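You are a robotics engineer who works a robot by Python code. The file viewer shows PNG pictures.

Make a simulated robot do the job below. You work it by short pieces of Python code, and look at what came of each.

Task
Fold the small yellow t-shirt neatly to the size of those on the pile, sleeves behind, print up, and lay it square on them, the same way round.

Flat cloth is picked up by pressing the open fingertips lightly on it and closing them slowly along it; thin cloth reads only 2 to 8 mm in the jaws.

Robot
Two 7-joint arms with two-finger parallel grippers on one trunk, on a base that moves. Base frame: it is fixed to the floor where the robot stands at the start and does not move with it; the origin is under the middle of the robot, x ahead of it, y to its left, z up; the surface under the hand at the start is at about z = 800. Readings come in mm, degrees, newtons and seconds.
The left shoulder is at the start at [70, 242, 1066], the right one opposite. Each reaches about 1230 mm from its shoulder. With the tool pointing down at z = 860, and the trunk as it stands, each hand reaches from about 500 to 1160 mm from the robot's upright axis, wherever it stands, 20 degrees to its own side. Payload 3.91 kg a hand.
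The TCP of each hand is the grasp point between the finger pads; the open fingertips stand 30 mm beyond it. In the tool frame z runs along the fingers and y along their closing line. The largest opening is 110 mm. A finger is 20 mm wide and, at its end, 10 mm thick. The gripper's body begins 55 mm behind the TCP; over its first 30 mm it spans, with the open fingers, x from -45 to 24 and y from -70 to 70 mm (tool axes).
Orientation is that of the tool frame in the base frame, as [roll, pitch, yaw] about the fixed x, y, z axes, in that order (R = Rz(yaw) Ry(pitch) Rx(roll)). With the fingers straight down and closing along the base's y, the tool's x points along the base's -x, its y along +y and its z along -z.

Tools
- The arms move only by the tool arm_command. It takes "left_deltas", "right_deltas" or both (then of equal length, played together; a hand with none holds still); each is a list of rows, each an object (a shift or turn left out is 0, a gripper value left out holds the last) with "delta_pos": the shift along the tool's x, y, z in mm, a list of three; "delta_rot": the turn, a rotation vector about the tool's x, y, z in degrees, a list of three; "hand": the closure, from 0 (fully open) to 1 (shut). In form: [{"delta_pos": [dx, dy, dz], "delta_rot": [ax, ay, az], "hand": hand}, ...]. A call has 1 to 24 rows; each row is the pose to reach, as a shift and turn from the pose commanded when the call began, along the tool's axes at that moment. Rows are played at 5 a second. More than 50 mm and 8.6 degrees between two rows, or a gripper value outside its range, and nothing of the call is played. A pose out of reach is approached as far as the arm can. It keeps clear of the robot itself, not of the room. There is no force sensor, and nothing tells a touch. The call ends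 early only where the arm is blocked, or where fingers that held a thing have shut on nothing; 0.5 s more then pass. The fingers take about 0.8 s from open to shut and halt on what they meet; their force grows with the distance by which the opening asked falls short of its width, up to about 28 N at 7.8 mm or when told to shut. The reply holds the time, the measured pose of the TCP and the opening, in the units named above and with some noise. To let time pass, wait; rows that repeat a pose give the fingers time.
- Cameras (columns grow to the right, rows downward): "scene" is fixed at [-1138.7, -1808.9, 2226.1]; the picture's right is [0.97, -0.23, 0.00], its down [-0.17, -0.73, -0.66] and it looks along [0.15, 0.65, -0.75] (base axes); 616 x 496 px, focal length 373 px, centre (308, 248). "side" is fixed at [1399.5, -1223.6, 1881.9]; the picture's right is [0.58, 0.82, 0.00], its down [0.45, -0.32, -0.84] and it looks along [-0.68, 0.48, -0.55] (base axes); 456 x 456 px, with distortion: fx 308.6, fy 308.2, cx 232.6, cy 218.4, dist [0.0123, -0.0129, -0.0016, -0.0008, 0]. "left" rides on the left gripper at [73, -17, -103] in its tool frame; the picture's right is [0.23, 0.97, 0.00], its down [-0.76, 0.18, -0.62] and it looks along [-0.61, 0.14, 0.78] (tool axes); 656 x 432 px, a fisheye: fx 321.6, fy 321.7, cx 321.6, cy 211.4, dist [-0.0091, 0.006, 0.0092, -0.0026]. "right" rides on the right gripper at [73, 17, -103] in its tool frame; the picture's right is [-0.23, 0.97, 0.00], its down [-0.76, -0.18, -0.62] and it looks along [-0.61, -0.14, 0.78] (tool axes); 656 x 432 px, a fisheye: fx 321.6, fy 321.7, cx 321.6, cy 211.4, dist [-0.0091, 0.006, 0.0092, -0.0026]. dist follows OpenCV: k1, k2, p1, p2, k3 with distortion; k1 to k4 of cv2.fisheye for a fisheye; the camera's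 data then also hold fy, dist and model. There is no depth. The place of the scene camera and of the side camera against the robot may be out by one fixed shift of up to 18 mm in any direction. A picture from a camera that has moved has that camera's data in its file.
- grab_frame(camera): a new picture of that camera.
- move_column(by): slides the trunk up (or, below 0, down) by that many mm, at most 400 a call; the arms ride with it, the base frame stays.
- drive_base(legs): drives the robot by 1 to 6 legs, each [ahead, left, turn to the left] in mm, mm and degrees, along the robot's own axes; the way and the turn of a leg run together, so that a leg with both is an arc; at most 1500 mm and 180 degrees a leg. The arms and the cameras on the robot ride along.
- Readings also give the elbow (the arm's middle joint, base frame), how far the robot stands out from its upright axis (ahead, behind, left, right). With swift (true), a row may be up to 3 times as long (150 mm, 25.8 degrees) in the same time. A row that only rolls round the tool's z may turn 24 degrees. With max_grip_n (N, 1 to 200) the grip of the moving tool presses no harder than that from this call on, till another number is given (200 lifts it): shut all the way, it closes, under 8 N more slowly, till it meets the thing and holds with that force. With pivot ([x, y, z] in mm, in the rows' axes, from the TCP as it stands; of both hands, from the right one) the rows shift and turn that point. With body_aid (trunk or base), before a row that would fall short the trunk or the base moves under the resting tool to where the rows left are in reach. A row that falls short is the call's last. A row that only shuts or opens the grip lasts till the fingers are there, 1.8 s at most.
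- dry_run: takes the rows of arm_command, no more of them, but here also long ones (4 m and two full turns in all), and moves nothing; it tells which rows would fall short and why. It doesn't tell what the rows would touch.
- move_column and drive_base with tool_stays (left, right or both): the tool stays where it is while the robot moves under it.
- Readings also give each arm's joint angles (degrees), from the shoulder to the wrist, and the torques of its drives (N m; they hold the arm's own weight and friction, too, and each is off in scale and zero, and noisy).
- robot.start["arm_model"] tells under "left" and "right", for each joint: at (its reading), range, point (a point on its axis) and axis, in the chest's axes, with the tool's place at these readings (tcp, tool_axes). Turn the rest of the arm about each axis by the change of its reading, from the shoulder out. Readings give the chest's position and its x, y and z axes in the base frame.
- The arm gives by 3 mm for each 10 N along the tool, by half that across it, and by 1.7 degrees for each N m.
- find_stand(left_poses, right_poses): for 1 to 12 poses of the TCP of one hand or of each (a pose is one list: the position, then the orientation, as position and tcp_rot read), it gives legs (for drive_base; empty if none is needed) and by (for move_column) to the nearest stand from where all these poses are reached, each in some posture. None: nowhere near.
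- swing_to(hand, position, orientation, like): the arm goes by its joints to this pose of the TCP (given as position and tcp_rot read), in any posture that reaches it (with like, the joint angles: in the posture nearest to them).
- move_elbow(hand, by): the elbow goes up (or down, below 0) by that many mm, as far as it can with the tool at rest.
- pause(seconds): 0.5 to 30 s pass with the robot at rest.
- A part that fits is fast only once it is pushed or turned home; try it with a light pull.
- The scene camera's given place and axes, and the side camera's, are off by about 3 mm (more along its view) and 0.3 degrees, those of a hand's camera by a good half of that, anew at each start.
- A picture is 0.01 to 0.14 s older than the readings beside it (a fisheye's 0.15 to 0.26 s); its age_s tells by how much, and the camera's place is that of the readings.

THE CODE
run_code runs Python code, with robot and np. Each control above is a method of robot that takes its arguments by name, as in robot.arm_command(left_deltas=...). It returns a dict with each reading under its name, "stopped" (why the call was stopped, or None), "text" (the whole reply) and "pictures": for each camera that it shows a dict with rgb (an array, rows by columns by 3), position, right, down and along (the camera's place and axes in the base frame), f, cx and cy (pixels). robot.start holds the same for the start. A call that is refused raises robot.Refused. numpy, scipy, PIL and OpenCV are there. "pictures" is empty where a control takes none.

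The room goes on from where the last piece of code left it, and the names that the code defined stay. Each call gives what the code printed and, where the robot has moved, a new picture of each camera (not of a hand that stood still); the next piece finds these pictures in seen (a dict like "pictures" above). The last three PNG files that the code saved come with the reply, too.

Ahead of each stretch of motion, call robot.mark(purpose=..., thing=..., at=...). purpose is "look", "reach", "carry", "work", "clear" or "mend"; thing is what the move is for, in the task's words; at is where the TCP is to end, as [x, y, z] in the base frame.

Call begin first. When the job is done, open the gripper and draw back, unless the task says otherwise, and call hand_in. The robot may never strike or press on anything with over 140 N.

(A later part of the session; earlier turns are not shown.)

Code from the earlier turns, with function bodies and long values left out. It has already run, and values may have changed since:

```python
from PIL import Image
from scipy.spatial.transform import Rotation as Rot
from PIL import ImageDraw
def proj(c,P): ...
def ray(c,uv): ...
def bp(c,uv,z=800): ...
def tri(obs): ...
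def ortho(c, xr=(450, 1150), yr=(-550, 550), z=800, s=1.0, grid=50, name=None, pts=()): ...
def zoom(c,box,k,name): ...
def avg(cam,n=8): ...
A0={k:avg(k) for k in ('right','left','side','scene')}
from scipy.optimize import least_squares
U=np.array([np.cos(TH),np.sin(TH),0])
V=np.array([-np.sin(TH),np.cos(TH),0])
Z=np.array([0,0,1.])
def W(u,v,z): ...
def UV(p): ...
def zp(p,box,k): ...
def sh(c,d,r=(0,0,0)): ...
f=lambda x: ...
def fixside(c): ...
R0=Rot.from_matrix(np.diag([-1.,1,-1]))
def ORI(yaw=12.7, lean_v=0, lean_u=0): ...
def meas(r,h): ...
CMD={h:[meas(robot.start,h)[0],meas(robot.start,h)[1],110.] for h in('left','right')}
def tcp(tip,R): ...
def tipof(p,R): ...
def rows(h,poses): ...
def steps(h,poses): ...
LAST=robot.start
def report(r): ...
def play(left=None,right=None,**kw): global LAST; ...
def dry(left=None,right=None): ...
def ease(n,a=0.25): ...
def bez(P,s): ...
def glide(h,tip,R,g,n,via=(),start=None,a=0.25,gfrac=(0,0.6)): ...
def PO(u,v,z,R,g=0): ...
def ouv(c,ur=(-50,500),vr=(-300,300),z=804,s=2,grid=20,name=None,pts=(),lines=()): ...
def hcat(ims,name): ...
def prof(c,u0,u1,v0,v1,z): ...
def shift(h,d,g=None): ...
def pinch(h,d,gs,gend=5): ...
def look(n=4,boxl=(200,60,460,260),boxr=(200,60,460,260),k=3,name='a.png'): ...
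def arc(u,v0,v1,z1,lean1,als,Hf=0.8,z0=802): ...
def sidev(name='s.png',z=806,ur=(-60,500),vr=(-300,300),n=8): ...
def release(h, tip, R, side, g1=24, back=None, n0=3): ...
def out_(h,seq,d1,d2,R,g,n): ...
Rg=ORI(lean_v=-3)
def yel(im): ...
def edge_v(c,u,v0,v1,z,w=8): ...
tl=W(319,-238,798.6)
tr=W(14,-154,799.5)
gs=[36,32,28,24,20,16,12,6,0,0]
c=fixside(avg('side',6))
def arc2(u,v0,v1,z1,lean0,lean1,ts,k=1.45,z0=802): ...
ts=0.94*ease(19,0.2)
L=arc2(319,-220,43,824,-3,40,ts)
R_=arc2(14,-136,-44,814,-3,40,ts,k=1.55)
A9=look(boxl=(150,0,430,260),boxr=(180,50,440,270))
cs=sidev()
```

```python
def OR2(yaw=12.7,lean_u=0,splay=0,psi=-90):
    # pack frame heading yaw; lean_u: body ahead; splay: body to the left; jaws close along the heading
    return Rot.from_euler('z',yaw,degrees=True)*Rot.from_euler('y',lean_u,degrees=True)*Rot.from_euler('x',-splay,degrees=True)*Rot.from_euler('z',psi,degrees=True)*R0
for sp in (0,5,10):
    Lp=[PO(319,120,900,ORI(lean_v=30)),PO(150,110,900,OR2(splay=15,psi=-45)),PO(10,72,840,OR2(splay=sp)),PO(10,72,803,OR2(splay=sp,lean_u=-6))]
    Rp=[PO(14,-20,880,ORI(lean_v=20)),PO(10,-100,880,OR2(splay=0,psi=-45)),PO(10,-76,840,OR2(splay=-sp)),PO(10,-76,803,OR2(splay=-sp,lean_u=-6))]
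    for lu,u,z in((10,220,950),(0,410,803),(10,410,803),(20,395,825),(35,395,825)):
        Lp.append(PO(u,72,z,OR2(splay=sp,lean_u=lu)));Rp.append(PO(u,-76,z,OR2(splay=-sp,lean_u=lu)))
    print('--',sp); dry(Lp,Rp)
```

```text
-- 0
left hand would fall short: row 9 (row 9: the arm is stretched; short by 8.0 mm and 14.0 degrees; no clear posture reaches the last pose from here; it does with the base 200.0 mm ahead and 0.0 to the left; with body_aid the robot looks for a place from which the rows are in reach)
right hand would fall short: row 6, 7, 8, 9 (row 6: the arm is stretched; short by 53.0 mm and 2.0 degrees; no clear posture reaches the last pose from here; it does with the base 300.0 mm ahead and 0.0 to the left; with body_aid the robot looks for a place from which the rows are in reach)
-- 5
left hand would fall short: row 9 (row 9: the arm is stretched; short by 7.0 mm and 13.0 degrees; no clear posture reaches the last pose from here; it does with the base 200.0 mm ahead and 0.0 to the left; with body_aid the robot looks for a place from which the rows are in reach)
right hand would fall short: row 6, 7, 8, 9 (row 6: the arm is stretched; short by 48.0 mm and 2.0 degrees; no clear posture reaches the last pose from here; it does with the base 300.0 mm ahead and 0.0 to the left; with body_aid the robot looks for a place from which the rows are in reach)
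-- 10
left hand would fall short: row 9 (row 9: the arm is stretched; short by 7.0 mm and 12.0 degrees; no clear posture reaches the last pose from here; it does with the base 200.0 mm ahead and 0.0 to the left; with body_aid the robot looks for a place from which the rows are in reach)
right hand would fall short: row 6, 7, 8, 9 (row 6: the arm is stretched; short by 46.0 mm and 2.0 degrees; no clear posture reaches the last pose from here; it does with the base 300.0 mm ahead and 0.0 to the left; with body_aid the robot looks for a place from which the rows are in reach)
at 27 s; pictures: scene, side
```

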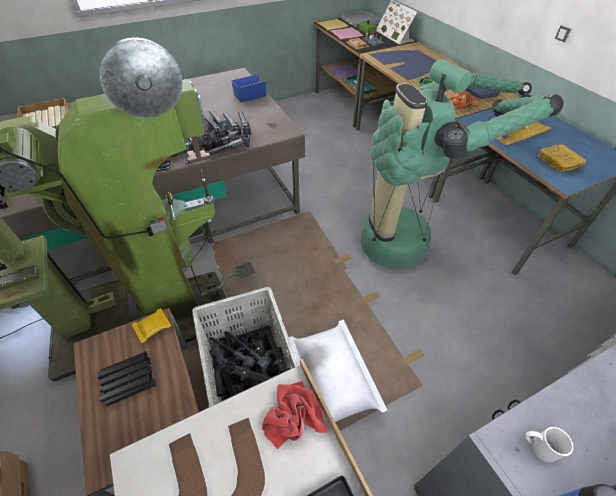

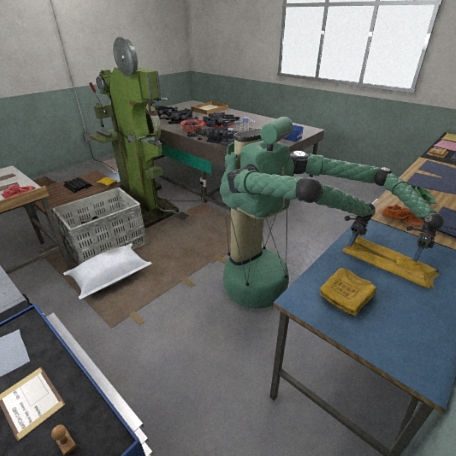

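```python
def tooldraw(c,h,box,k,r=None):
    p,R=meas(r or LAST,h); I=Image.fromarray(c['rgb']).crop(box); I=I.resize((I.width*k,I.height*k),Image.BICUBIC); D=ImageDraw.Draw(I)
    def P(q): a=proj(c,p+R.apply(q)); return ((a[0]-box[0]+.5)*k,(a[1]-box[1]+.5)*k)
    yy=17 if h=='right' else -17
    for q,col in (((0,0,30),'red'),((73,yy,-103),'red'),((93,yy,-103),'cyan'),((113,yy,-103),'white'),((0,0,-190),'red'),((-45,0,-85),'lime'),((-45,70,-55),'lime'),((-45,-70,-55),'lime'),((24,70,-55),'lime'),((24,-70,-55),'lime')):
        x,y=P(q); D.ellipse([x-3,y-3,x+3,y+3],fill=col)
    return I
hcat([tooldraw(cs,'right',(330,195,390,255),12),tooldraw(cs,'left',(395,200,455,260),12)],'a.png')
def fs(pose): return [float(x) for x in np.r_[pose[0],pose[1].as_euler('xyz',degrees=True)]]
sp=7
PH=8.3; Pd=np.array([-np.sin(np.radians(PH)),np.cos(np.radians(PH)),0]); Px=np.array([np.cos(np.radians(PH)),np.sin(np.radians(PH)),0])
Pc=np.array([885.,-140,0])
Ls=[PO(10,72,803,OR2(splay=sp,lean_u=-8)),PO(400,72,825,OR2(splay=sp,lean_u=35)),PO(410,72,803,OR2(splay=sp,lean_u=10))]
Rs=[PO(10,-76,803,OR2(splay=-sp,lean_u=-8)),PO(400,-76,825,OR2(splay=-sp,lean_u=35)),PO(410,-76,803,OR2(splay=-sp,lean_u=10))]
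for d,z,lu in((-200,1080,0),(-20,880,-45)):
    Rl=OR2(PH-90,lu,sp);Rr=OR2(PH-90,lu,-sp)
    Ls.append((tcp(Pc+74*Px+d*Pd+z*Z,Rl),Rl,0));Rs.append((tcp(Pc-74*Px+d*Pd+z*Z,Rr),Rr,0))
r=robot.find_stand(left_poses=[fs(p) for p in Ls],right_poses=[fs(p) for p in Rs]); print(r['text'])
```

```text
legs: [[375.0, 75.0, 0.0]]
by: 300.0
at 27 s; pictures: scene, side, a.png
```

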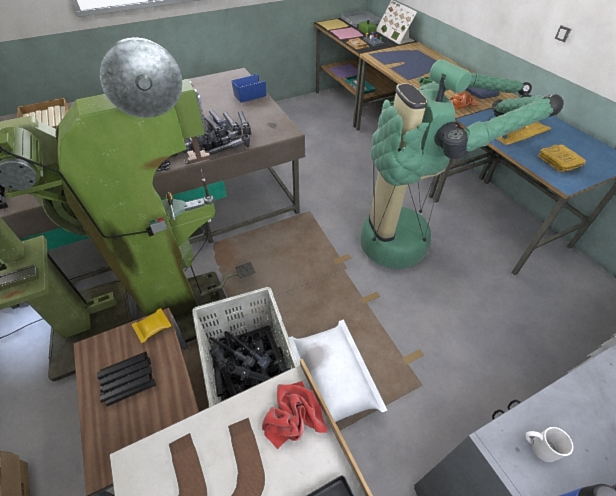

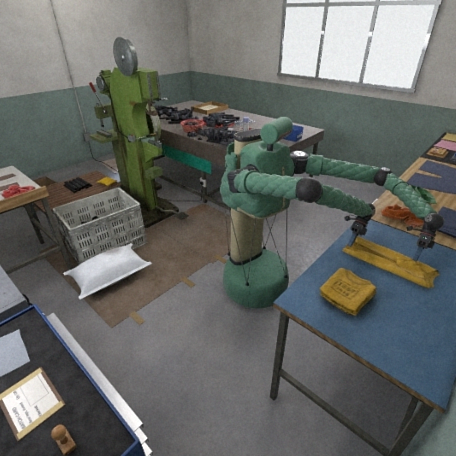

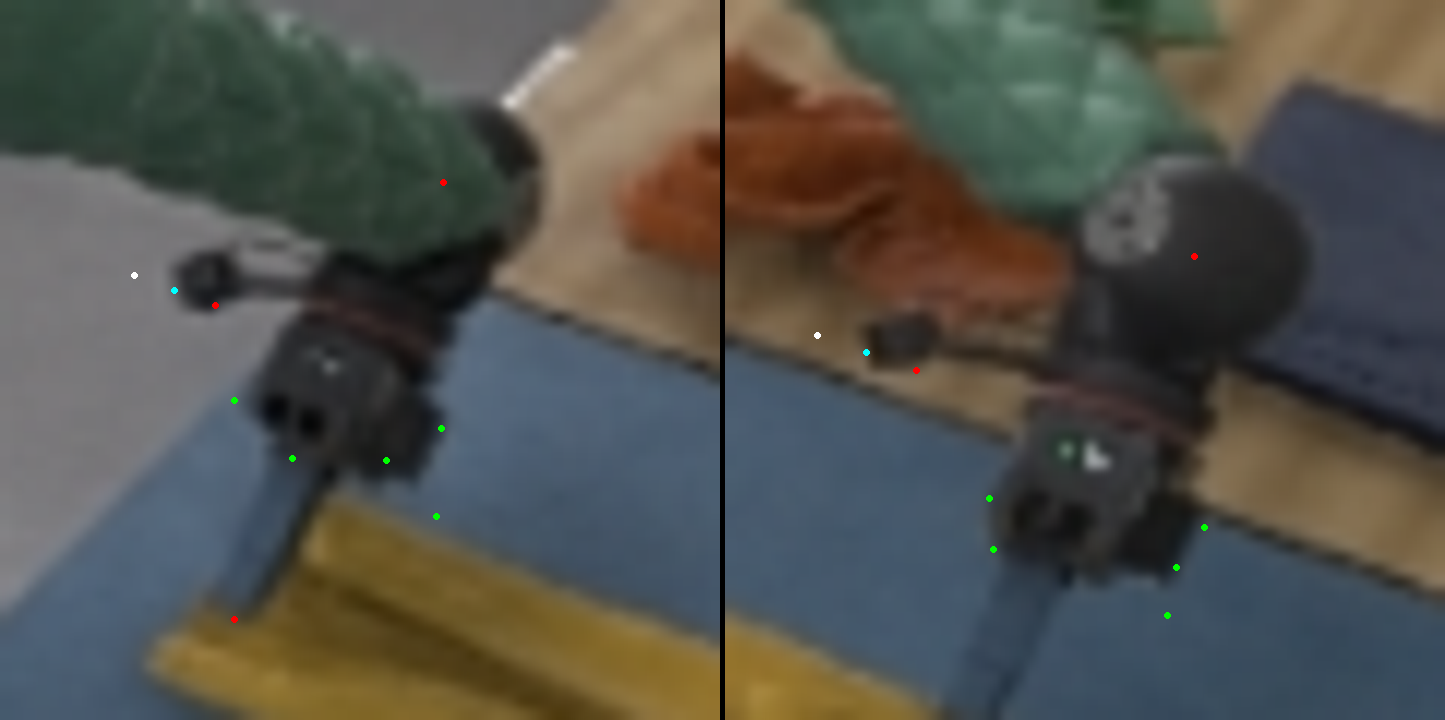

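```python
AM=robot.start['arm_model']
def fk(h,q):
    m=AM[h]; T=np.eye(4); pts=[]
    for i in range(7):
        a=np.array(m['axis'][i]); a=a/np.linalg.norm(a); p=np.array(m['point'][i]); Rm=Rot.from_rotvec(a*np.radians(q[i]-m['at'][i])).as_matrix()
        pts.append(T[:3,:3]@p+T[:3,3]); A=np.eye(4); A[:3,:3]=Rm; A[:3,3]=p-Rm@p; T=T@A
    return T[:3,:3]@np.array(m['tcp'])+T[:3,3], T[:3,:3]@np.array(m['tool_axes']).T, pts
def ik(h,pose,base,q0):
    bx,by,hd,zc=base; Rb=Rot.from_euler('z',hd,degrees=True).as_matrix(); Rc=Rb@np.array(robot.start['chest axes']).T; pc=np.array([bx,by,zc])+Rb@np.array([11,1,0])
    p=Rc.T@(pose[0]-pc); Rt=Rc.T@pose[1].as_matrix(); rg=np.array(AM[h]['range'])+[5,-5]
    def f(q):
        a,b,pts=fk(h,q); return np.r_[a-p,Rot.from_matrix(b@Rt.T).as_rotvec(degrees=True)*4,(q-q0)*0.01]
    r=least_squares(f,np.clip(q0,rg[:,0]+.1,rg[:,1]-.1),bounds=(rg[:,0],rg[:,1]),max_nfev=40)
    return r.x,np.linalg.norm(r.fun[:6]),(pc+Rc@fk(h,r.x)[2][3])
sp=4
def poses(h,lu_rel=28,lu_end=-42):
    s=1 if h=='left' else -1; v=72 if s>0 else -76
    o=[PO(10,v,803,OR2(splay=s*sp,lean_u=-8)),PO(210,v,950,OR2(splay=s*sp,lean_u=10)),PO(400,v,825,OR2(splay=s*sp,lean_u=lu_rel)),PO(440,v,850,OR2(splay=s*sp,lean_u=lu_rel-8)),PO(410,v,803,OR2(splay=s*sp,lean_u=10)),PO(300,v,1000,OR2(splay=s*sp,lean_u=0))]
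    for d,z,lu in((-200,1080,0),(-20,880,lu_end)):
        Rl=OR2(PH-90,lu,s*sp); o.append((tcp(Pc+s*74*Px+d*Pd+z*Z,Rl),Rl,0))
    return o
for base in ((146,33,12.7,1065),(180,40,12.7,1065),(200,45,0,1065),(200,45,12.7,1165),(230,50,12.7,1065)):
    print(base)
    for h in('left','right'):
        q=np.array(LAST[h+'_joint angles']); q[6]+=-90 if h=='left' else 90; es=[]
        for p in poses(h):
            q,e,el=ik(h,p,base,q); es.append((round(e),int(q[3]),int(q[5]),int(q[6]),int(el[2])))
        print('  ',h,es)
```

```text
(146, 33, 12.7, 1065)
   left [(0, 134, -82, 6, 1064), (0, 98, -96, -20, 1102), (0, 49, -108, -48, 1031), (0, 46, -104, -52, 1055), (0, 63, -92, -44, 1033), (0, 89, -96, -27, 1131), (90, 55, -82, -109, 1228), (0, 80, -54, -117, 1029)]
   right [(0, 137, 69, 2, 1165), (0, 101, 88, -28, 1185), (0, 53, 103, -53, 1079), (0, 49, 99, -56, 1097), (0, 66, 85, -48, 1091), (0, 91, 87, -33, 1200), (0, 114, 106, 39, 1122), (0, 126, 109, 74, 1208)]
(180, 40, 12.7, 1065)
   left [(0, 138, -83, 10, 1058), (0, 103, -96, -17, 1097), (0, 59, -106, -43, 1025), (0, 56, -103, -46, 1049), (0, 71, -92, -39, 1028), (0, 94, -96, -24, 1125), (81, 58, -82, -107, 1236), (0, 85, -52, -113, 1036)]
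   right [(15, 138, 82, 1, 1064), (0, 106, 96, -22, 1110), (0, 62, 106, -46, 1038), (0, 59, 102, -49, 1059), (0, 74, 91, -43, 1040), (0, 97, 95, -28, 1134), (0, 118, 109, 41, 1099), (0, 131, 109, 77, 1214)]
(200, 45, 0, 1065)
   left [(51, 138, -62, 13, 1250), (0, 114, -78, -18, 1247), (0, 75, -90, -42, 1141), (0, 73, -87, -43, 1159), (0, 85, -75, -37, 1157), (0, 106, -80, -22, 1255), (0, 47, -96, -107, 1243), (0, 97, -48, -103, 1051)]
   right [(0, 136, 70, 2, 1152), (0, 101, 89, -27, 1168), (0, 52, 104, -52, 1064), (0, 49, 100, -55, 1084), (0, 66, 88, -47, 1073), (0, 91, 89, -32, 1187), (0, 115, 101, 39, 1163), (0, 126, 109, 75, 1210)]
(200, 45, 12.7, 1165)
   left [(0, 137, -84, 11, 1058), (0, 107, -94, -15, 1117), (0, 61, -103, -43, 1057), (0, 59, -99, -45, 1080), (0, 73, -89, -39, 1056), (0, 100, -94, -21, 1146), (72, 62, -81, -103, 1269), (0, 87, -50, -112, 1056)]
   right [(12, 138, 74, 6, 1135), (0, 110, 87, -21, 1187), (0, 64, 99, -47, 1101), (0, 62, 95, -49, 1121), (0, 75, 83, -42, 1106), (0, 102, 87, -26, 1204), (0, 124, 100, 40, 1177), (0, 131, 109, 82, 1229)]
(230, 50, 12.7, 1065)
   left [(30, 138, -50, 16, 1331), (0, 110, -74, -21, 1287), (0, 70, -90, -44, 1146), (0, 68, -87, -46, 1165), (0, 81, -74, -39, 1169), (0, 102, -77, -25, 1286), (70, 62, -83, -102, 1248), (0, 92, -49, -106, 1048)]
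   right [(52, 138, 86, 3, 1040), (0, 113, 96, -16, 1095), (0, 73, 105, -39, 1025), (0, 71, 102, -42, 1046), (0, 83, 92, -37, 1026), (0, 104, 97, -23, 1119), (0, 123, 109, 42, 1094), (0, 137, 109, 82, 1222)]
at 27 s; pictures: none, as the robot has not moved
```

```python
def poses(h,lu_rel=30,lu_end=-42):
    s=1 if h=='left' else -1; v=72 if s>0 else -76
    o=[PO(10,v,803,OR2(splay=s*sp,lean_u=-8)),PO(210,v,950,OR2(splay=s*sp,lean_u=10)),PO(400,v,825,OR2(splay=s*sp,lean_u=lu_rel)),PO(440,v,850,OR2(splay=s*sp,lean_u=lu_rel-8)),PO(410,v,803,OR2(splay=s*sp,lean_u=10)),PO(300,v,1000,OR2(splay=s*sp,lean_u=0))]
    for d,z,lu in((-215,1085,-15),(-20,880,lu_end)):
        Rl=OR2(PH-90,lu,s*sp); o.append((tcp(Pc+s*74*Px+d*Pd+z*Z,Rl),Rl,0))
    return o
for base in ((160,20,5,1065),(165,0,5,1065),(160,-20,5,1065),(170,30,3,1065),(150,0,10,1065)):
    print(base)
    for h in('left','right'):
        q=np.array(LAST[h+'_joint angles']); q[6]+=-90 if h=='left' else 90; es=[]
        for p in poses(h):
            q,e,el=ik(h,p,base,q); es.append((round(e),int(q[3]),int(q[5]),int(q[6]),int(el[2])))
        print('  ',h,es)
```

```text
(160, 20, 5, 1065)
   left [(8, 138, -69, 10, 1173), (0, 106, -86, -21, 1188), (0, 60, -101, -46, 1083), (0, 57, -97, -49, 1102), (0, 74, -83, -41, 1098), (0, 97, -87, -26, 1201), (0, 45, -87, -112, 1202), (0, 89, -55, -111, 1005)]
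   right [(0, 133, 70, 1, 1157), (0, 97, 89, -28, 1171), (0, 42, 108, -56, 1059), (0, 38, 103, -60, 1079), (0, 60, 88, -50, 1074), (0, 87, 89, -34, 1188), (0, 115, 109, 41, 1177), (0, 123, 109, 74, 1208)]
(165, 0, 5, 1065)
   left [(15, 138, -66, 8, 1195), (0, 106, -84, -24, 1209), (0, 61, -99, -48, 1099), (0, 58, -96, -51, 1117), (0, 74, -81, -43, 1116), (0, 97, -85, -28, 1217), (0, 50, -86, -111, 1211), (0, 91, -54, -112, 1019)]
   right [(0, 133, 70, 3, 1155), (0, 96, 90, -27, 1167), (0, 41, 108, -55, 1056), (0, 37, 104, -59, 1076), (0, 60, 88, -49, 1070), (0, 87, 89, -33, 1185), (0, 116, 107, 43, 1202), (0, 123, 109, 76, 1211)]
(160, -20, 5, 1065)
   left [(12, 138, -67, 5, 1183), (0, 106, -85, -25, 1203), (0, 59, -100, -50, 1097), (0, 57, -97, -52, 1114), (0, 73, -82, -45, 1113), (0, 96, -85, -30, 1214), (0, 52, -86, -111, 1211), (0, 91, -54, -113, 1017)]
   right [(0, 131, 70, 3, 1155), (0, 94, 90, -26, 1164), (0, 36, 109, -57, 1052), (0, 31, 105, -61, 1072), (0, 56, 89, -49, 1067), (0, 84, 89, -33, 1183), (0, 116, 107, 45, 1202), (0, 121, 109, 77, 1212)]
(170, 30, 3, 1065)
   left [(21, 138, -63, 12, 1229), (0, 108, -81, -21, 1229), (0, 65, -96, -46, 1113), (0, 62, -93, -48, 1132), (0, 77, -79, -40, 1133), (0, 99, -82, -26, 1238), (0, 49, -85, -110, 1219), (0, 91, -51, -109, 1040)]
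   right [(0, 134, 70, 1, 1156), (0, 97, 89, -28, 1170), (0, 44, 107, -56, 1059), (0, 39, 103, -59, 1079), (0, 61, 88, -50, 1073), (0, 88, 89, -34, 1188), (0, 115, 109, 40, 1176), (0, 123, 109, 74, 1208)]
(150, 0, 10, 1065)
   left [(0, 136, -81, 4, 1064), (0, 101, -96, -22, 1105), (0, 51, -109, -49, 1032), (0, 48, -105, -52, 1055), (0, 67, -92, -44, 1036), (0, 92, -96, -28, 1129), (20, 48, -81, -114, 1220), (0, 85, -52, -117, 1044)]
   right [(0, 134, 69, 3, 1168), (0, 98, 88, -27, 1179), (0, 44, 106, -55, 1065), (0, 40, 102, -58, 1084), (0, 62, 87, -48, 1081), (0, 88, 88, -33, 1195), (0, 116, 109, 43, 1180), (0, 124, 109, 76, 1211)]
at 27 s; pictures: none, as the robot has not moved
```

```python
Rt=ORI(lean_v=40)
L=release('left',W(319,34,823),Rt,-1); R_=release('right',W(14,-46,814),Rt,-1)
L=out_('left',L,45*V+12*Z,80*V+60*Z-10*U,ORI(lean_v=28),40,6); R_=out_('right',R_,38*V+12*Z,45*V+60*Z,ORI(lean_v=24),40,6)
print(steps('left',L),steps('right',R_))
robot.mark(purpose='clear',thing='right flap of the yellow t-shirt',at=[float(x) for x in L[-1][0]])
r=play(L,R_)
cs=sidev(z=810); A10={k:avg(k,4) for k in('left','right')}
hcat([ouv(A10['right'],(-40,220),(-120,110),z=810,s=3),ouv(A10['left'],(200,460),(-120,110),z=810,s=3)],'b.png')
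print(UV(A10['right']['position']),UV(A10['left']['position']))
```

```text
(np.float64(22.5), np.float64(2.7)) (np.float64(17.8), np.float64(3.6))
left tipUV [309.1 106.2 889.5] err [ 0.1  0.3 -0.3] rot err [-0.22  0.05  0.2 ] gap 39.5 
   q [91.9, 47.1, -89.6, 78.8, 111.2, -72.1, 41.6] tau [40.0, -1.17, 17.47, -0.88, 0.47, 0.31, -0.17]
right tipUV [ 14.   -9.  879.7] err [-0.   0.1 -1.1] rot err [-0.22  0.05  0.1 ] gap 39.5 
   q [110.2, 7.8, -109.2, 100.3, -79.5, 94.2, -105.6] tau [43.79, 5.67, 11.79, -2.8, -0.28, 0.43, 0.07]
stopped None clock 30.0 chest [11.7, 3.8, 1063.3]
[-58.10126294  60.50132969 994.7       ] [ 236.60612928  153.28092318 1016.7       ]
at 30 s; pictures: scene, right, left, side, s.png, b.png
```

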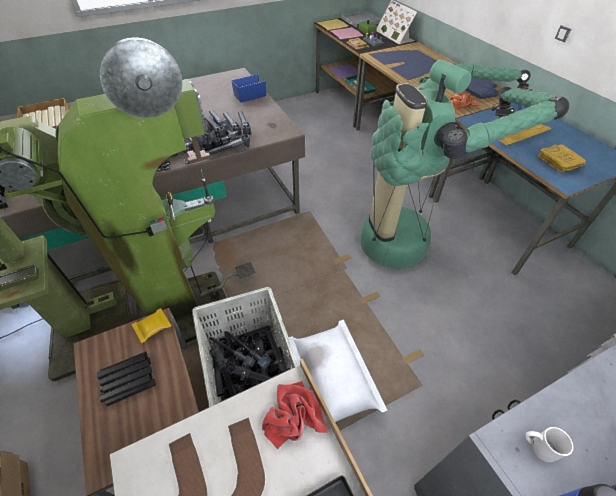

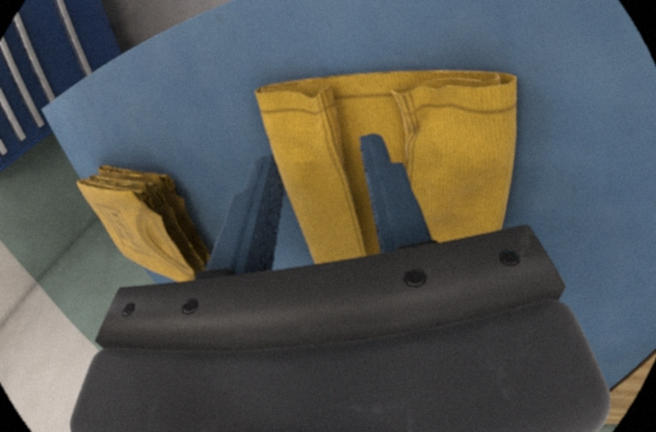

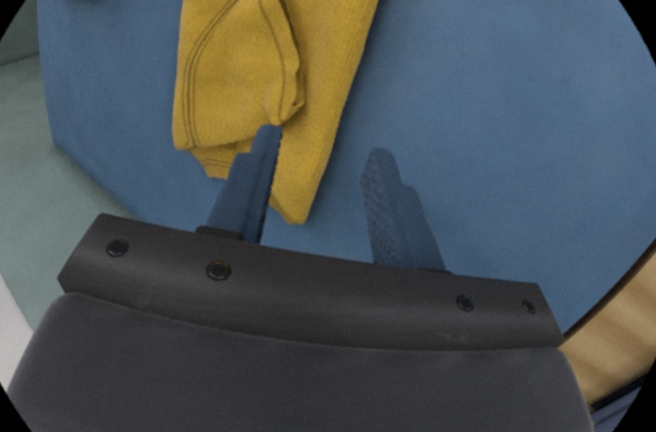

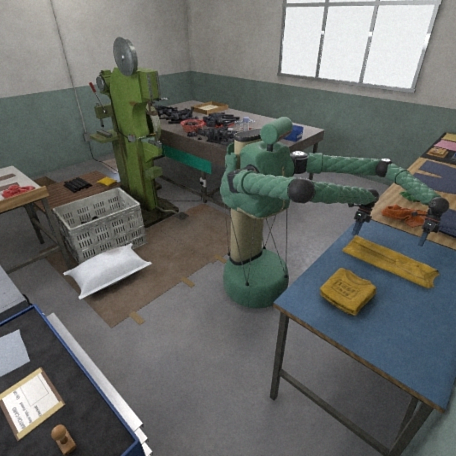

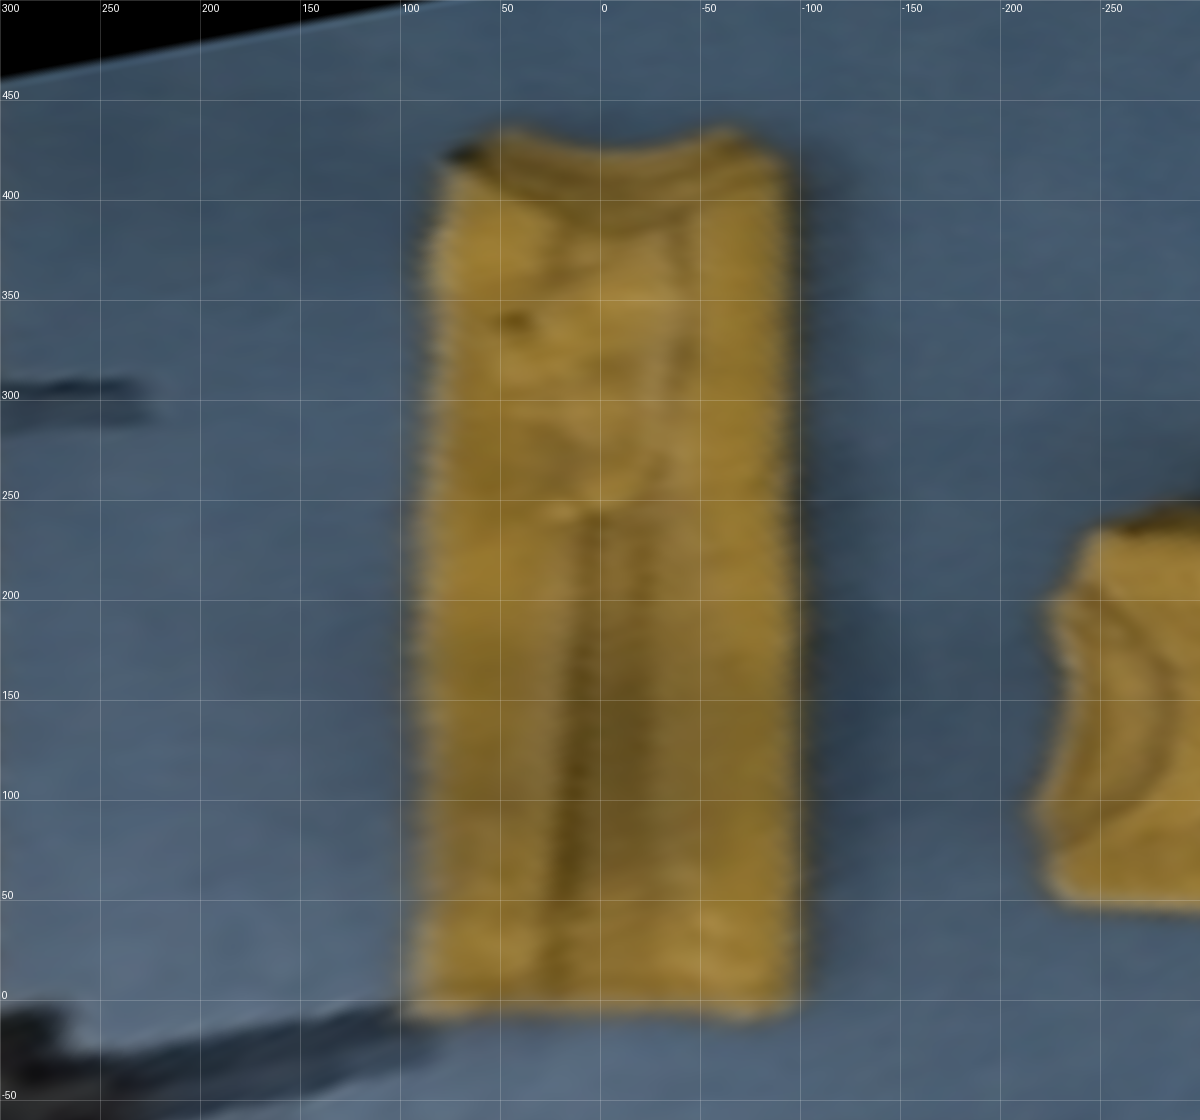

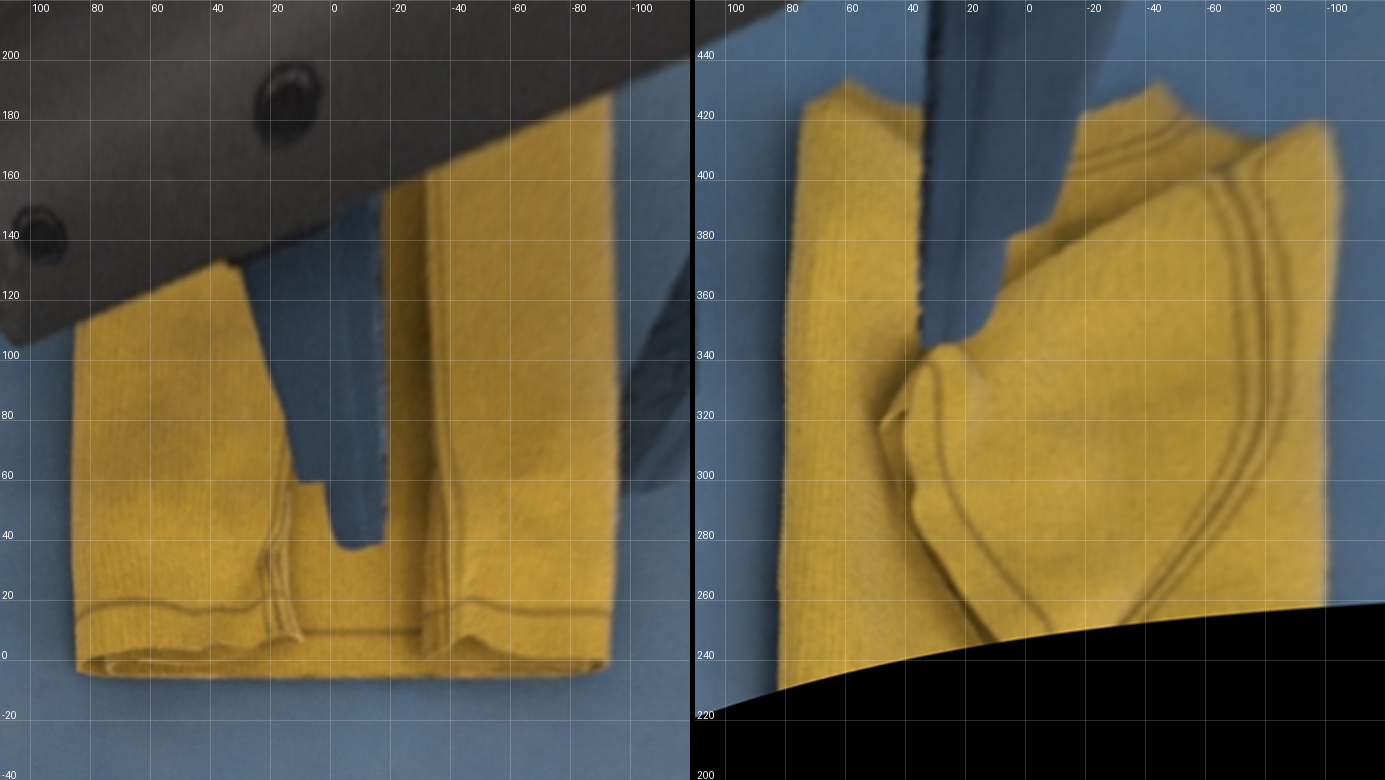

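```python
hcat([zoom(A10['right'],(70,150,220,290),6,'t.png'),zoom(A9['right'],(100,135,250,285),6,'t.png')],'a.png')
hcat([ouv(A0['right'],(30,290),(-520,-230),z=856,s=2.5),ouv(A10['right'],(30,290),(-520,-230),z=856,s=2.5)],'b.png')
```

```text
at 30 s; pictures: t.png, a.png, b.png
```

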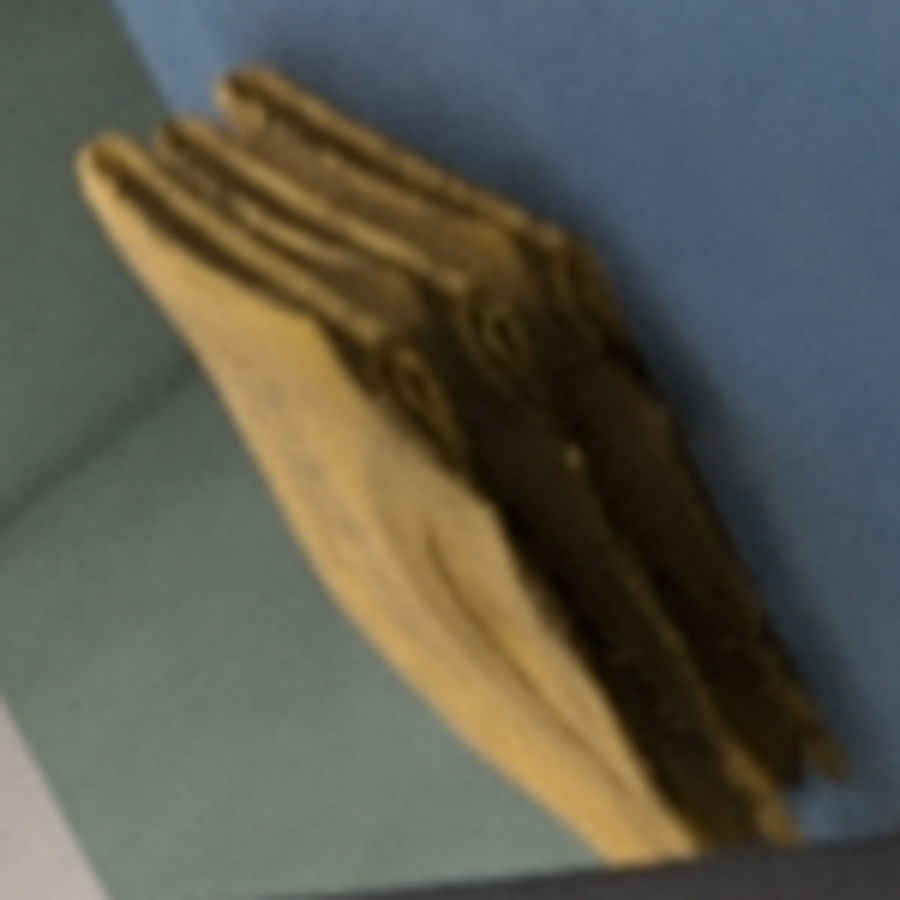

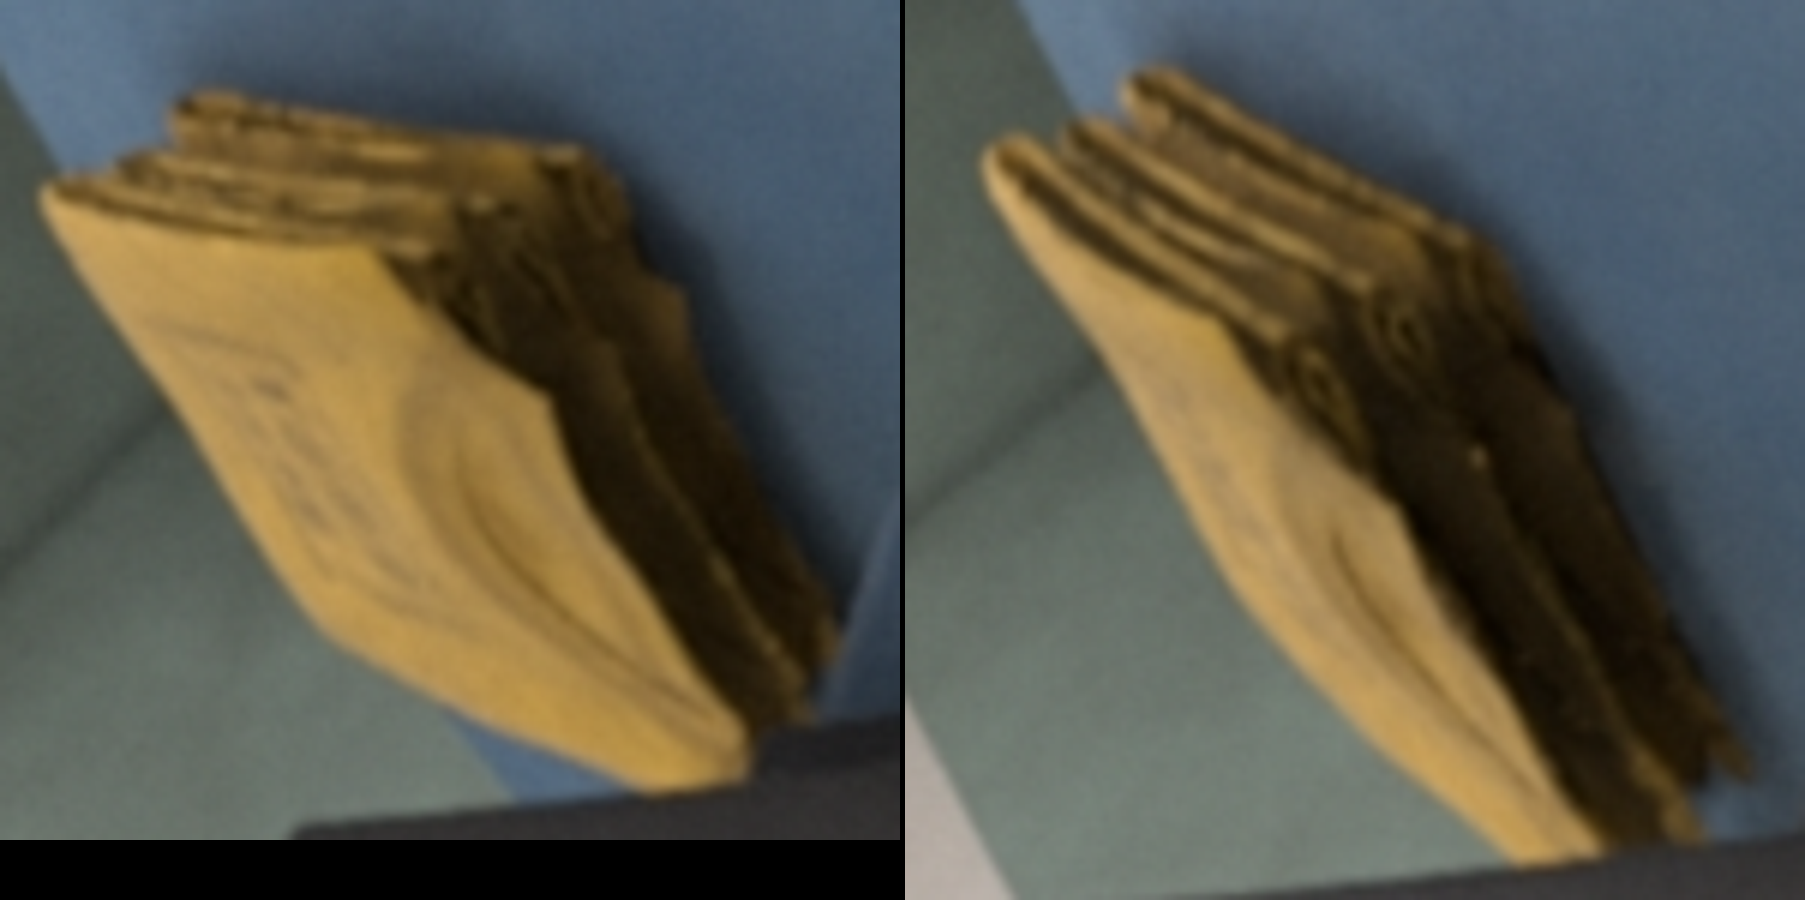

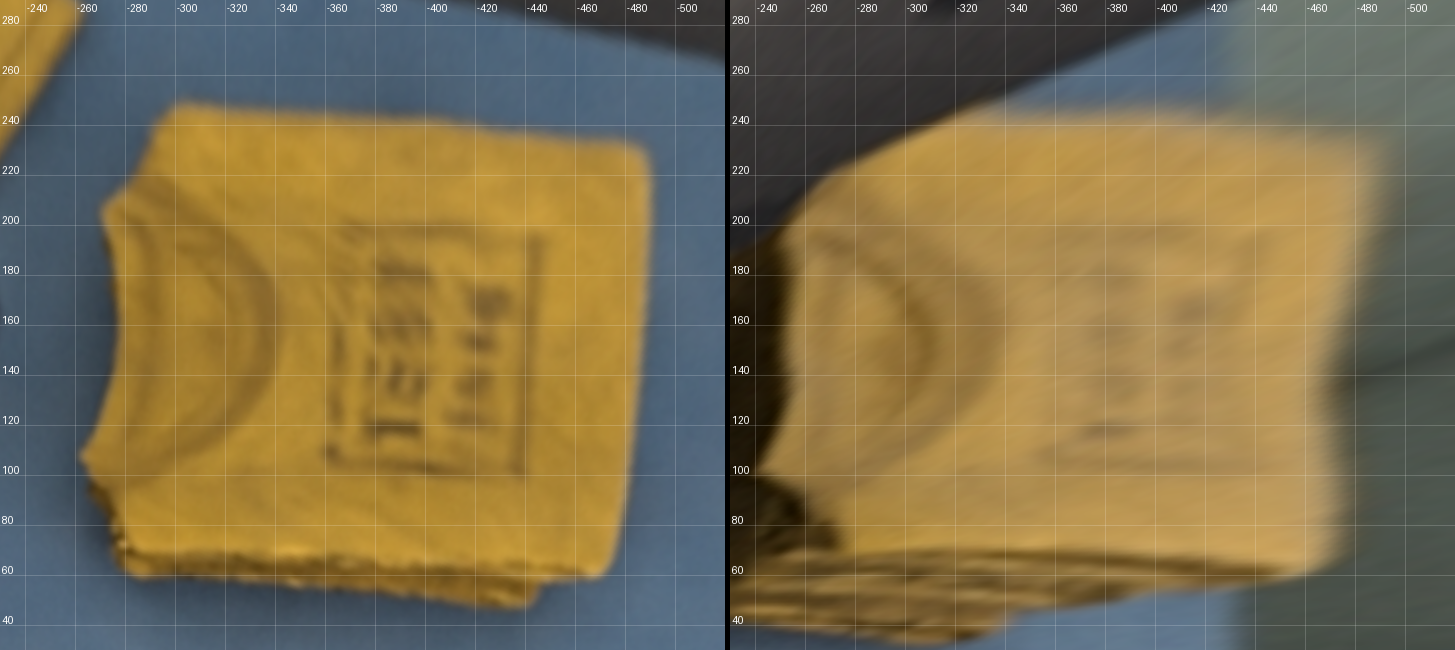

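```python
from scipy.spatial import cKDTree
def cloud(h):
    P=[]
    def box(x0,x1,y0,y1,z0,z1,s=6):
        g=np.meshgrid(np.linspace(x0,x1,int((x1-x0)/s)+2),np.linspace(y0,y1,int((y1-y0)/s)+2),np.linspace(z0,z1,int((z1-z0)/s)+2)); P.append(np.stack(g,-1).reshape(-1,3))
    box(-45,24,-70,70,-85,-55); box(-45,30,-55,55,-105,-85); box(-10,10,-35,35,-55,30)
    y=17 if h=='right' else -17; box(62,98,y-20,y+20,-135,-98)
    a=np.linspace(0,6.28,40)
    for z in np.arange(-150,-100,6): P.append(np.c_[45*np.cos(a),45*np.sin(a),0*a+z])
    for b in np.linspace(-1.4,1.4,12): P.append(np.c_[58*np.cos(b)*np.cos(a),58*np.cos(b)*np.sin(a),0*a-190+58*np.sin(b)])
    return np.vstack(P)
CL={h:cloud(h) for h in('left','right')}
def clear(L,R_):
    o=[]
    for a,b in zip(L,R_): o.append(int(cKDTree(a[0]+a[1].apply(CL['left'])).query(b[0]+b[1].apply(CL['right']))[0].min()))
    return o
Rl=OR2(splay=4,lean_u=-4); Rr=OR2(splay=-4,lean_u=-4)
tl=W(5,70,836); tr=W(5,-76,836)
L=glide('left',tl,Rl,42,17,via=[tl+Z*60+V*40+U*40]); R_=glide('right',tr,Rr,42,17,via=[tr+Z*50-V*10])
print(steps('left',L),steps('right',R_),clear(L,R_)); dry(L,R_)
```

```text
(np.float64(25.9), np.float64(7.3)) (np.float64(8.9), np.float64(7.4)) [150, 144, 134, 125, 117, 93, 88, 82, 67, 47, 44, 11, 24, 28, 26, 22, 21]
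every row is in reach
at 30 s; pictures: scene, side
```

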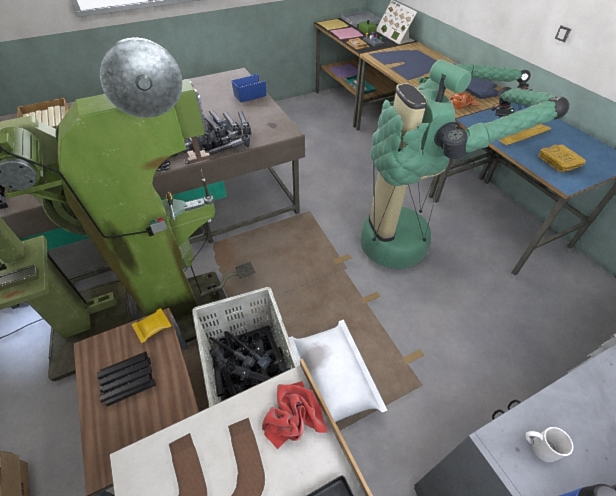

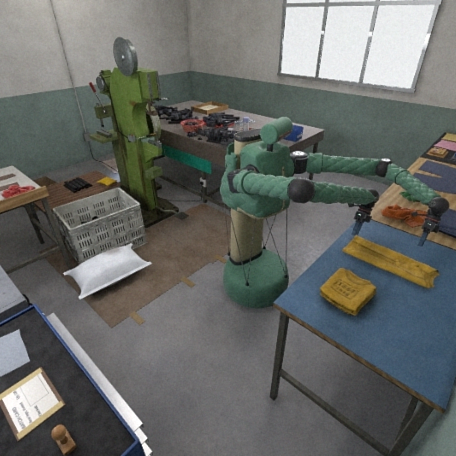

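```python
Rl=OR2(splay=5,lean_u=-4); Rr=OR2(splay=-5,lean_u=-4)
tl=W(5,80,845); tr=W(5,-78,845)
L=glide('left',tl,Rl,42,17,via=[tl+Z*40+V*70+U*30]); R_=glide('right',tr,Rr,42,17,via=[tr+Z*45-V*15])
cl=clear(L,R_); print(steps('left',L),steps('right',R_),cl)
assert min(cl)>22
robot.mark(purpose='reach',thing='hem corners of the yellow t-shirt',at=[float(x) for x in L[-1][0]])
r=play(L,R_)
A11={k:avg(k,4) for k in('left','right')}
```

```text
(np.float64(26.1), np.float64(7.3)) (np.float64(8.9), np.float64(7.4)) [151, 144, 136, 129, 119, 101, 101, 96, 80, 69, 56, 41, 53, 53, 46, 40, 38]
left tipUV [  4.3  80.2 844.2] err [-0.7  0.2 -0.8] rot err [-0.23  0.07  0.14] gap 42.6 
   q [93.9, 54.4, -94.7, 124.1, 87.3, -81.7, -7.5] tau [29.99, -1.83, 15.85, -1.63, 0.17, 0.0, 0.05]
right tipUV [  5.1 -77.7 844.5] err [-0.   0.4 -0.5] rot err [-0.26 -0.15  0.04] gap 42.6 
   q [108.2, 26.1, -111.3, 111.3, -81.7, 66.3, -21.7] tau [43.29, 1.16, 12.65, -1.35, -0.25, 0.06, 0.05]
stopped None clock 33.9 chest [10.3, 2.1, 1070.5]
at 34 s; pictures: scene, right, left, side
```

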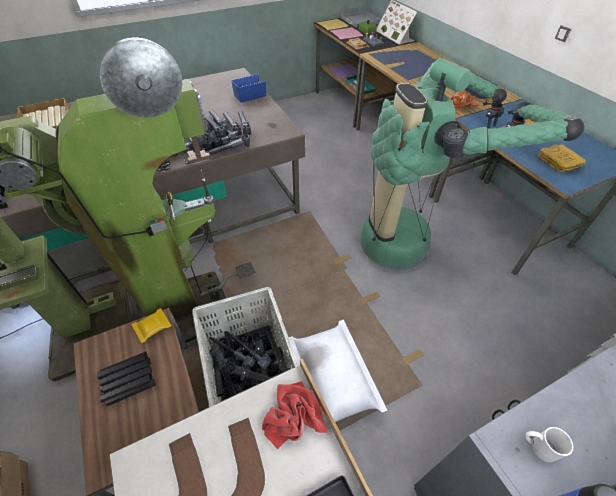

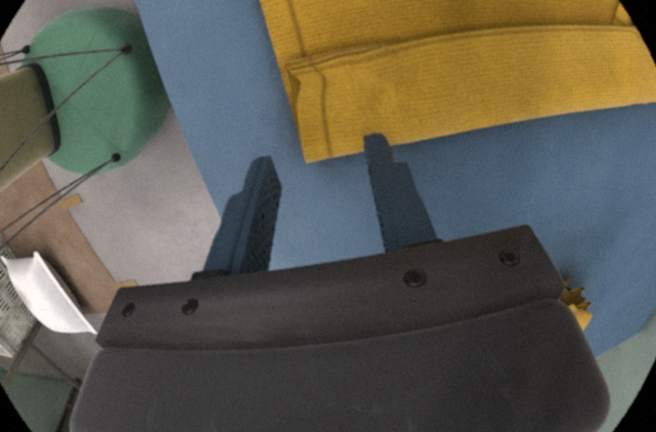

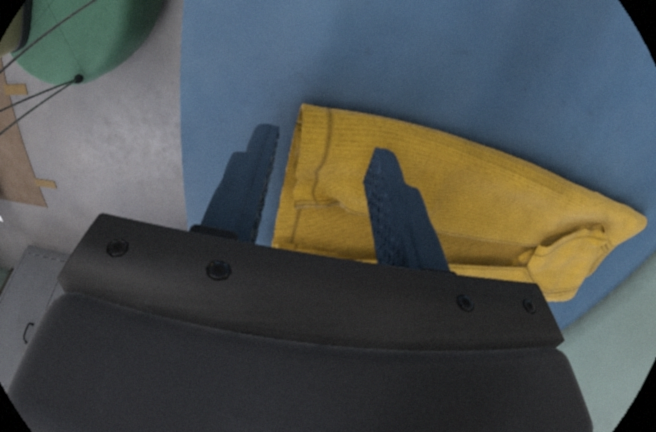

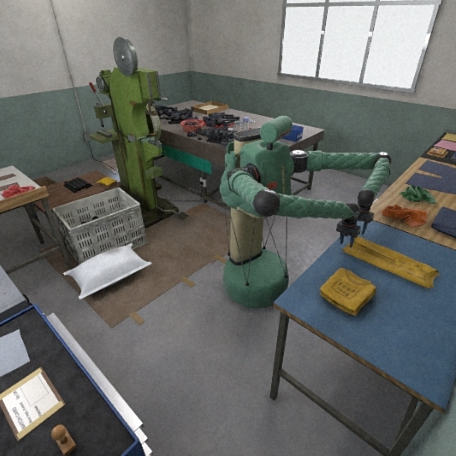

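```python
robot.mark(purpose='reach',thing='hem corners of the yellow t-shirt (step closer so the collar is in reach)',at=[float(x) for x in CMD['left'][0]])
r=robot.drive_base(legs=[[152,0,8]],tool_stays='both'); LAST=r; print(r['text']); report(r)
A12={k:avg(k,4) for k in('left','right')}
hcat([ouv(A11['left'],(-40,100),(0,110),z=808,s=3.5),ouv(A12['left'],(-40,100),(0,110),z=808,s=3.5),ouv(A11['right'],(-40,100),(-110,0),z=808,s=3.5),ouv(A12['right'],(-40,100),(-110,0),z=808,s=3.5)],'b.png')
print(UV(A12['right']['position']),UV(A12['left']['position']))
```

```text
clock: 37.6
left_position: [649.7, 192.8, 875.6]
left_tcp_rot: [175.8, 5.3, 102.2]
left_finger_gap: 42.6
left_joint angles: [93.5, 49.0, -94.0, 138.5, 85.5, -82.4, 4.3]
left_joint torques: [27.23, -1.27, 13.43, -1.12, 0.03, 0.08, -0.09]
left_elbow: [513.0, 693.0, 1092.0]
right_position: [684.6, 33.3, 874.8]
right_tcp_rot: [175.7, -5.0, 102.9]
right_finger_gap: 42.6
right_joint angles: [112.5, 37.2, -114.0, 134.4, -88.7, 65.5, -0.6]
right_joint torques: [34.71, -3.32, 10.02, -0.25, -0.29, -0.09, 0.02]
right_elbow: [714.0, -459.0, 1230.0]
trunk travel left (down, up): [-516.0, 424.0]
robot x, y, heading: [149.6, 11.2, 8.1]
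stands out: [600.0, 270.0, 710.0, 630.0]
chest position: [160.1, 12.1, 1070.4]
chest axes: [[0.9905, 0.1372, -0.0084], [-0.1372, 0.9905, -0.0006], [0.0082, 0.0017, 1.0]]
left tipUV [  4.4  78.3 845.8] err [-0.4 -1.7  0.8] rot err [-0.27 -0.25 -0.13] gap 42.6 
   q [93.5, 49.0, -94.0, 138.5, 85.5, -82.4, 4.3] tau [27.23, -1.27, 13.43, -1.12, 0.03, 0.08, -0.09]
right tipUV [  3.4 -79.6 845. ] err [-1.3 -2.  -0. ] rot err [ 0.08 -0.27 -0.17] gap 42.6 
   q [112.5, 37.2, -114.0, 134.4, -88.7, 65.5, -0.6] tau [34.71, -3.32, 10.02, -0.25, -0.29, -0.09, 0.02]
stopped None clock 37.6 chest [160.1, 12.1, 1070.4]
[ 10.5786486  -19.55633547 985.2       ] [-21.75424731 162.19864752 972.        ]
at 38 s; pictures: scene, side, b.png
```

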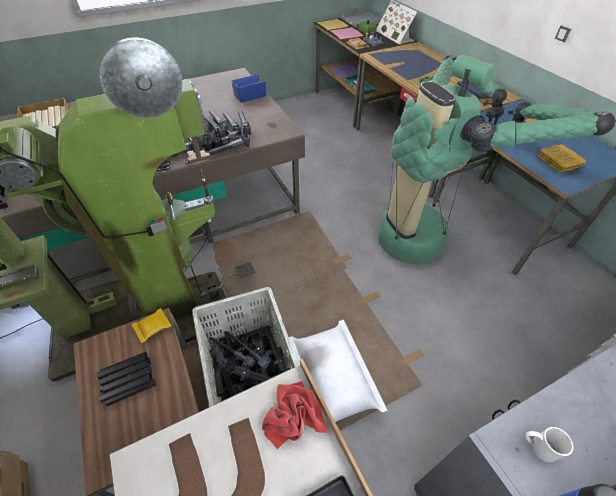

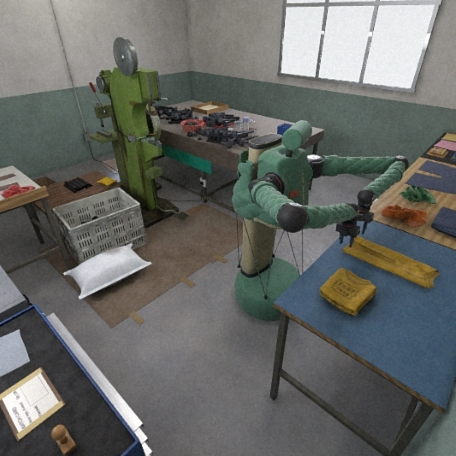

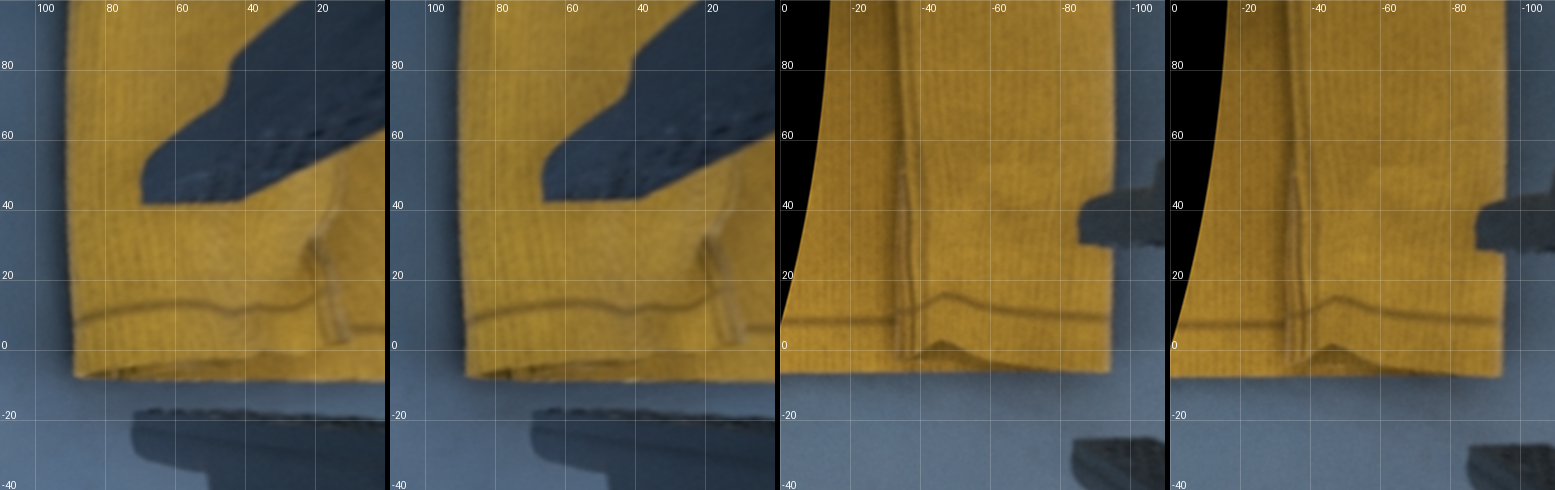

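```python
for h in('left','right'): p,R=meas(LAST,h); CMD[h]=[p,R,42.]
tl=W(1.5,68,800.3); tr=W(2,-76,800.3)
robot.mark(purpose='reach',thing='hem corners of the yellow t-shirt',at=[float(x) for x in tcp(tl,Rl)])
L=glide('left',tl,Rl,42,7,via=[tl+Z*22],a=0.45); R_=glide('right',tr,Rr,42,7,via=[tr+Z*22],a=0.45)
print(clear(L,R_))
r=play(L,R_)
A13=look()
```

```text
[37, 34, 30, 26, 24, 24, 24]
left tipUV [  1.4  68.3 802.5] err [-0.2  0.4  2.2] rot err [-0.29 -0.15 -0.04] gap 42.6 
   q [89.7, 47.5, -96.2, 138.0, 80.0, -81.0, 5.8] tau [26.0, -0.91, 10.36, 1.03, 0.35, -0.21, -0.13]
right tipUV [  2.1 -76.  803.1] err [-0.1 -0.   2.8] rot err [ 0.1  -0.37 -0.18] gap 42.3 
   q [109.3, 35.8, -116.4, 134.1, -94.0, 63.8, 1.7] tau [30.38, -1.92, 6.29, 2.83, -0.04, 0.27, 0.06]
stopped None clock 39.3 chest [159.3, 12.1, 1070.4]
at 39 s; pictures: scene, right, left, side, a.png
```

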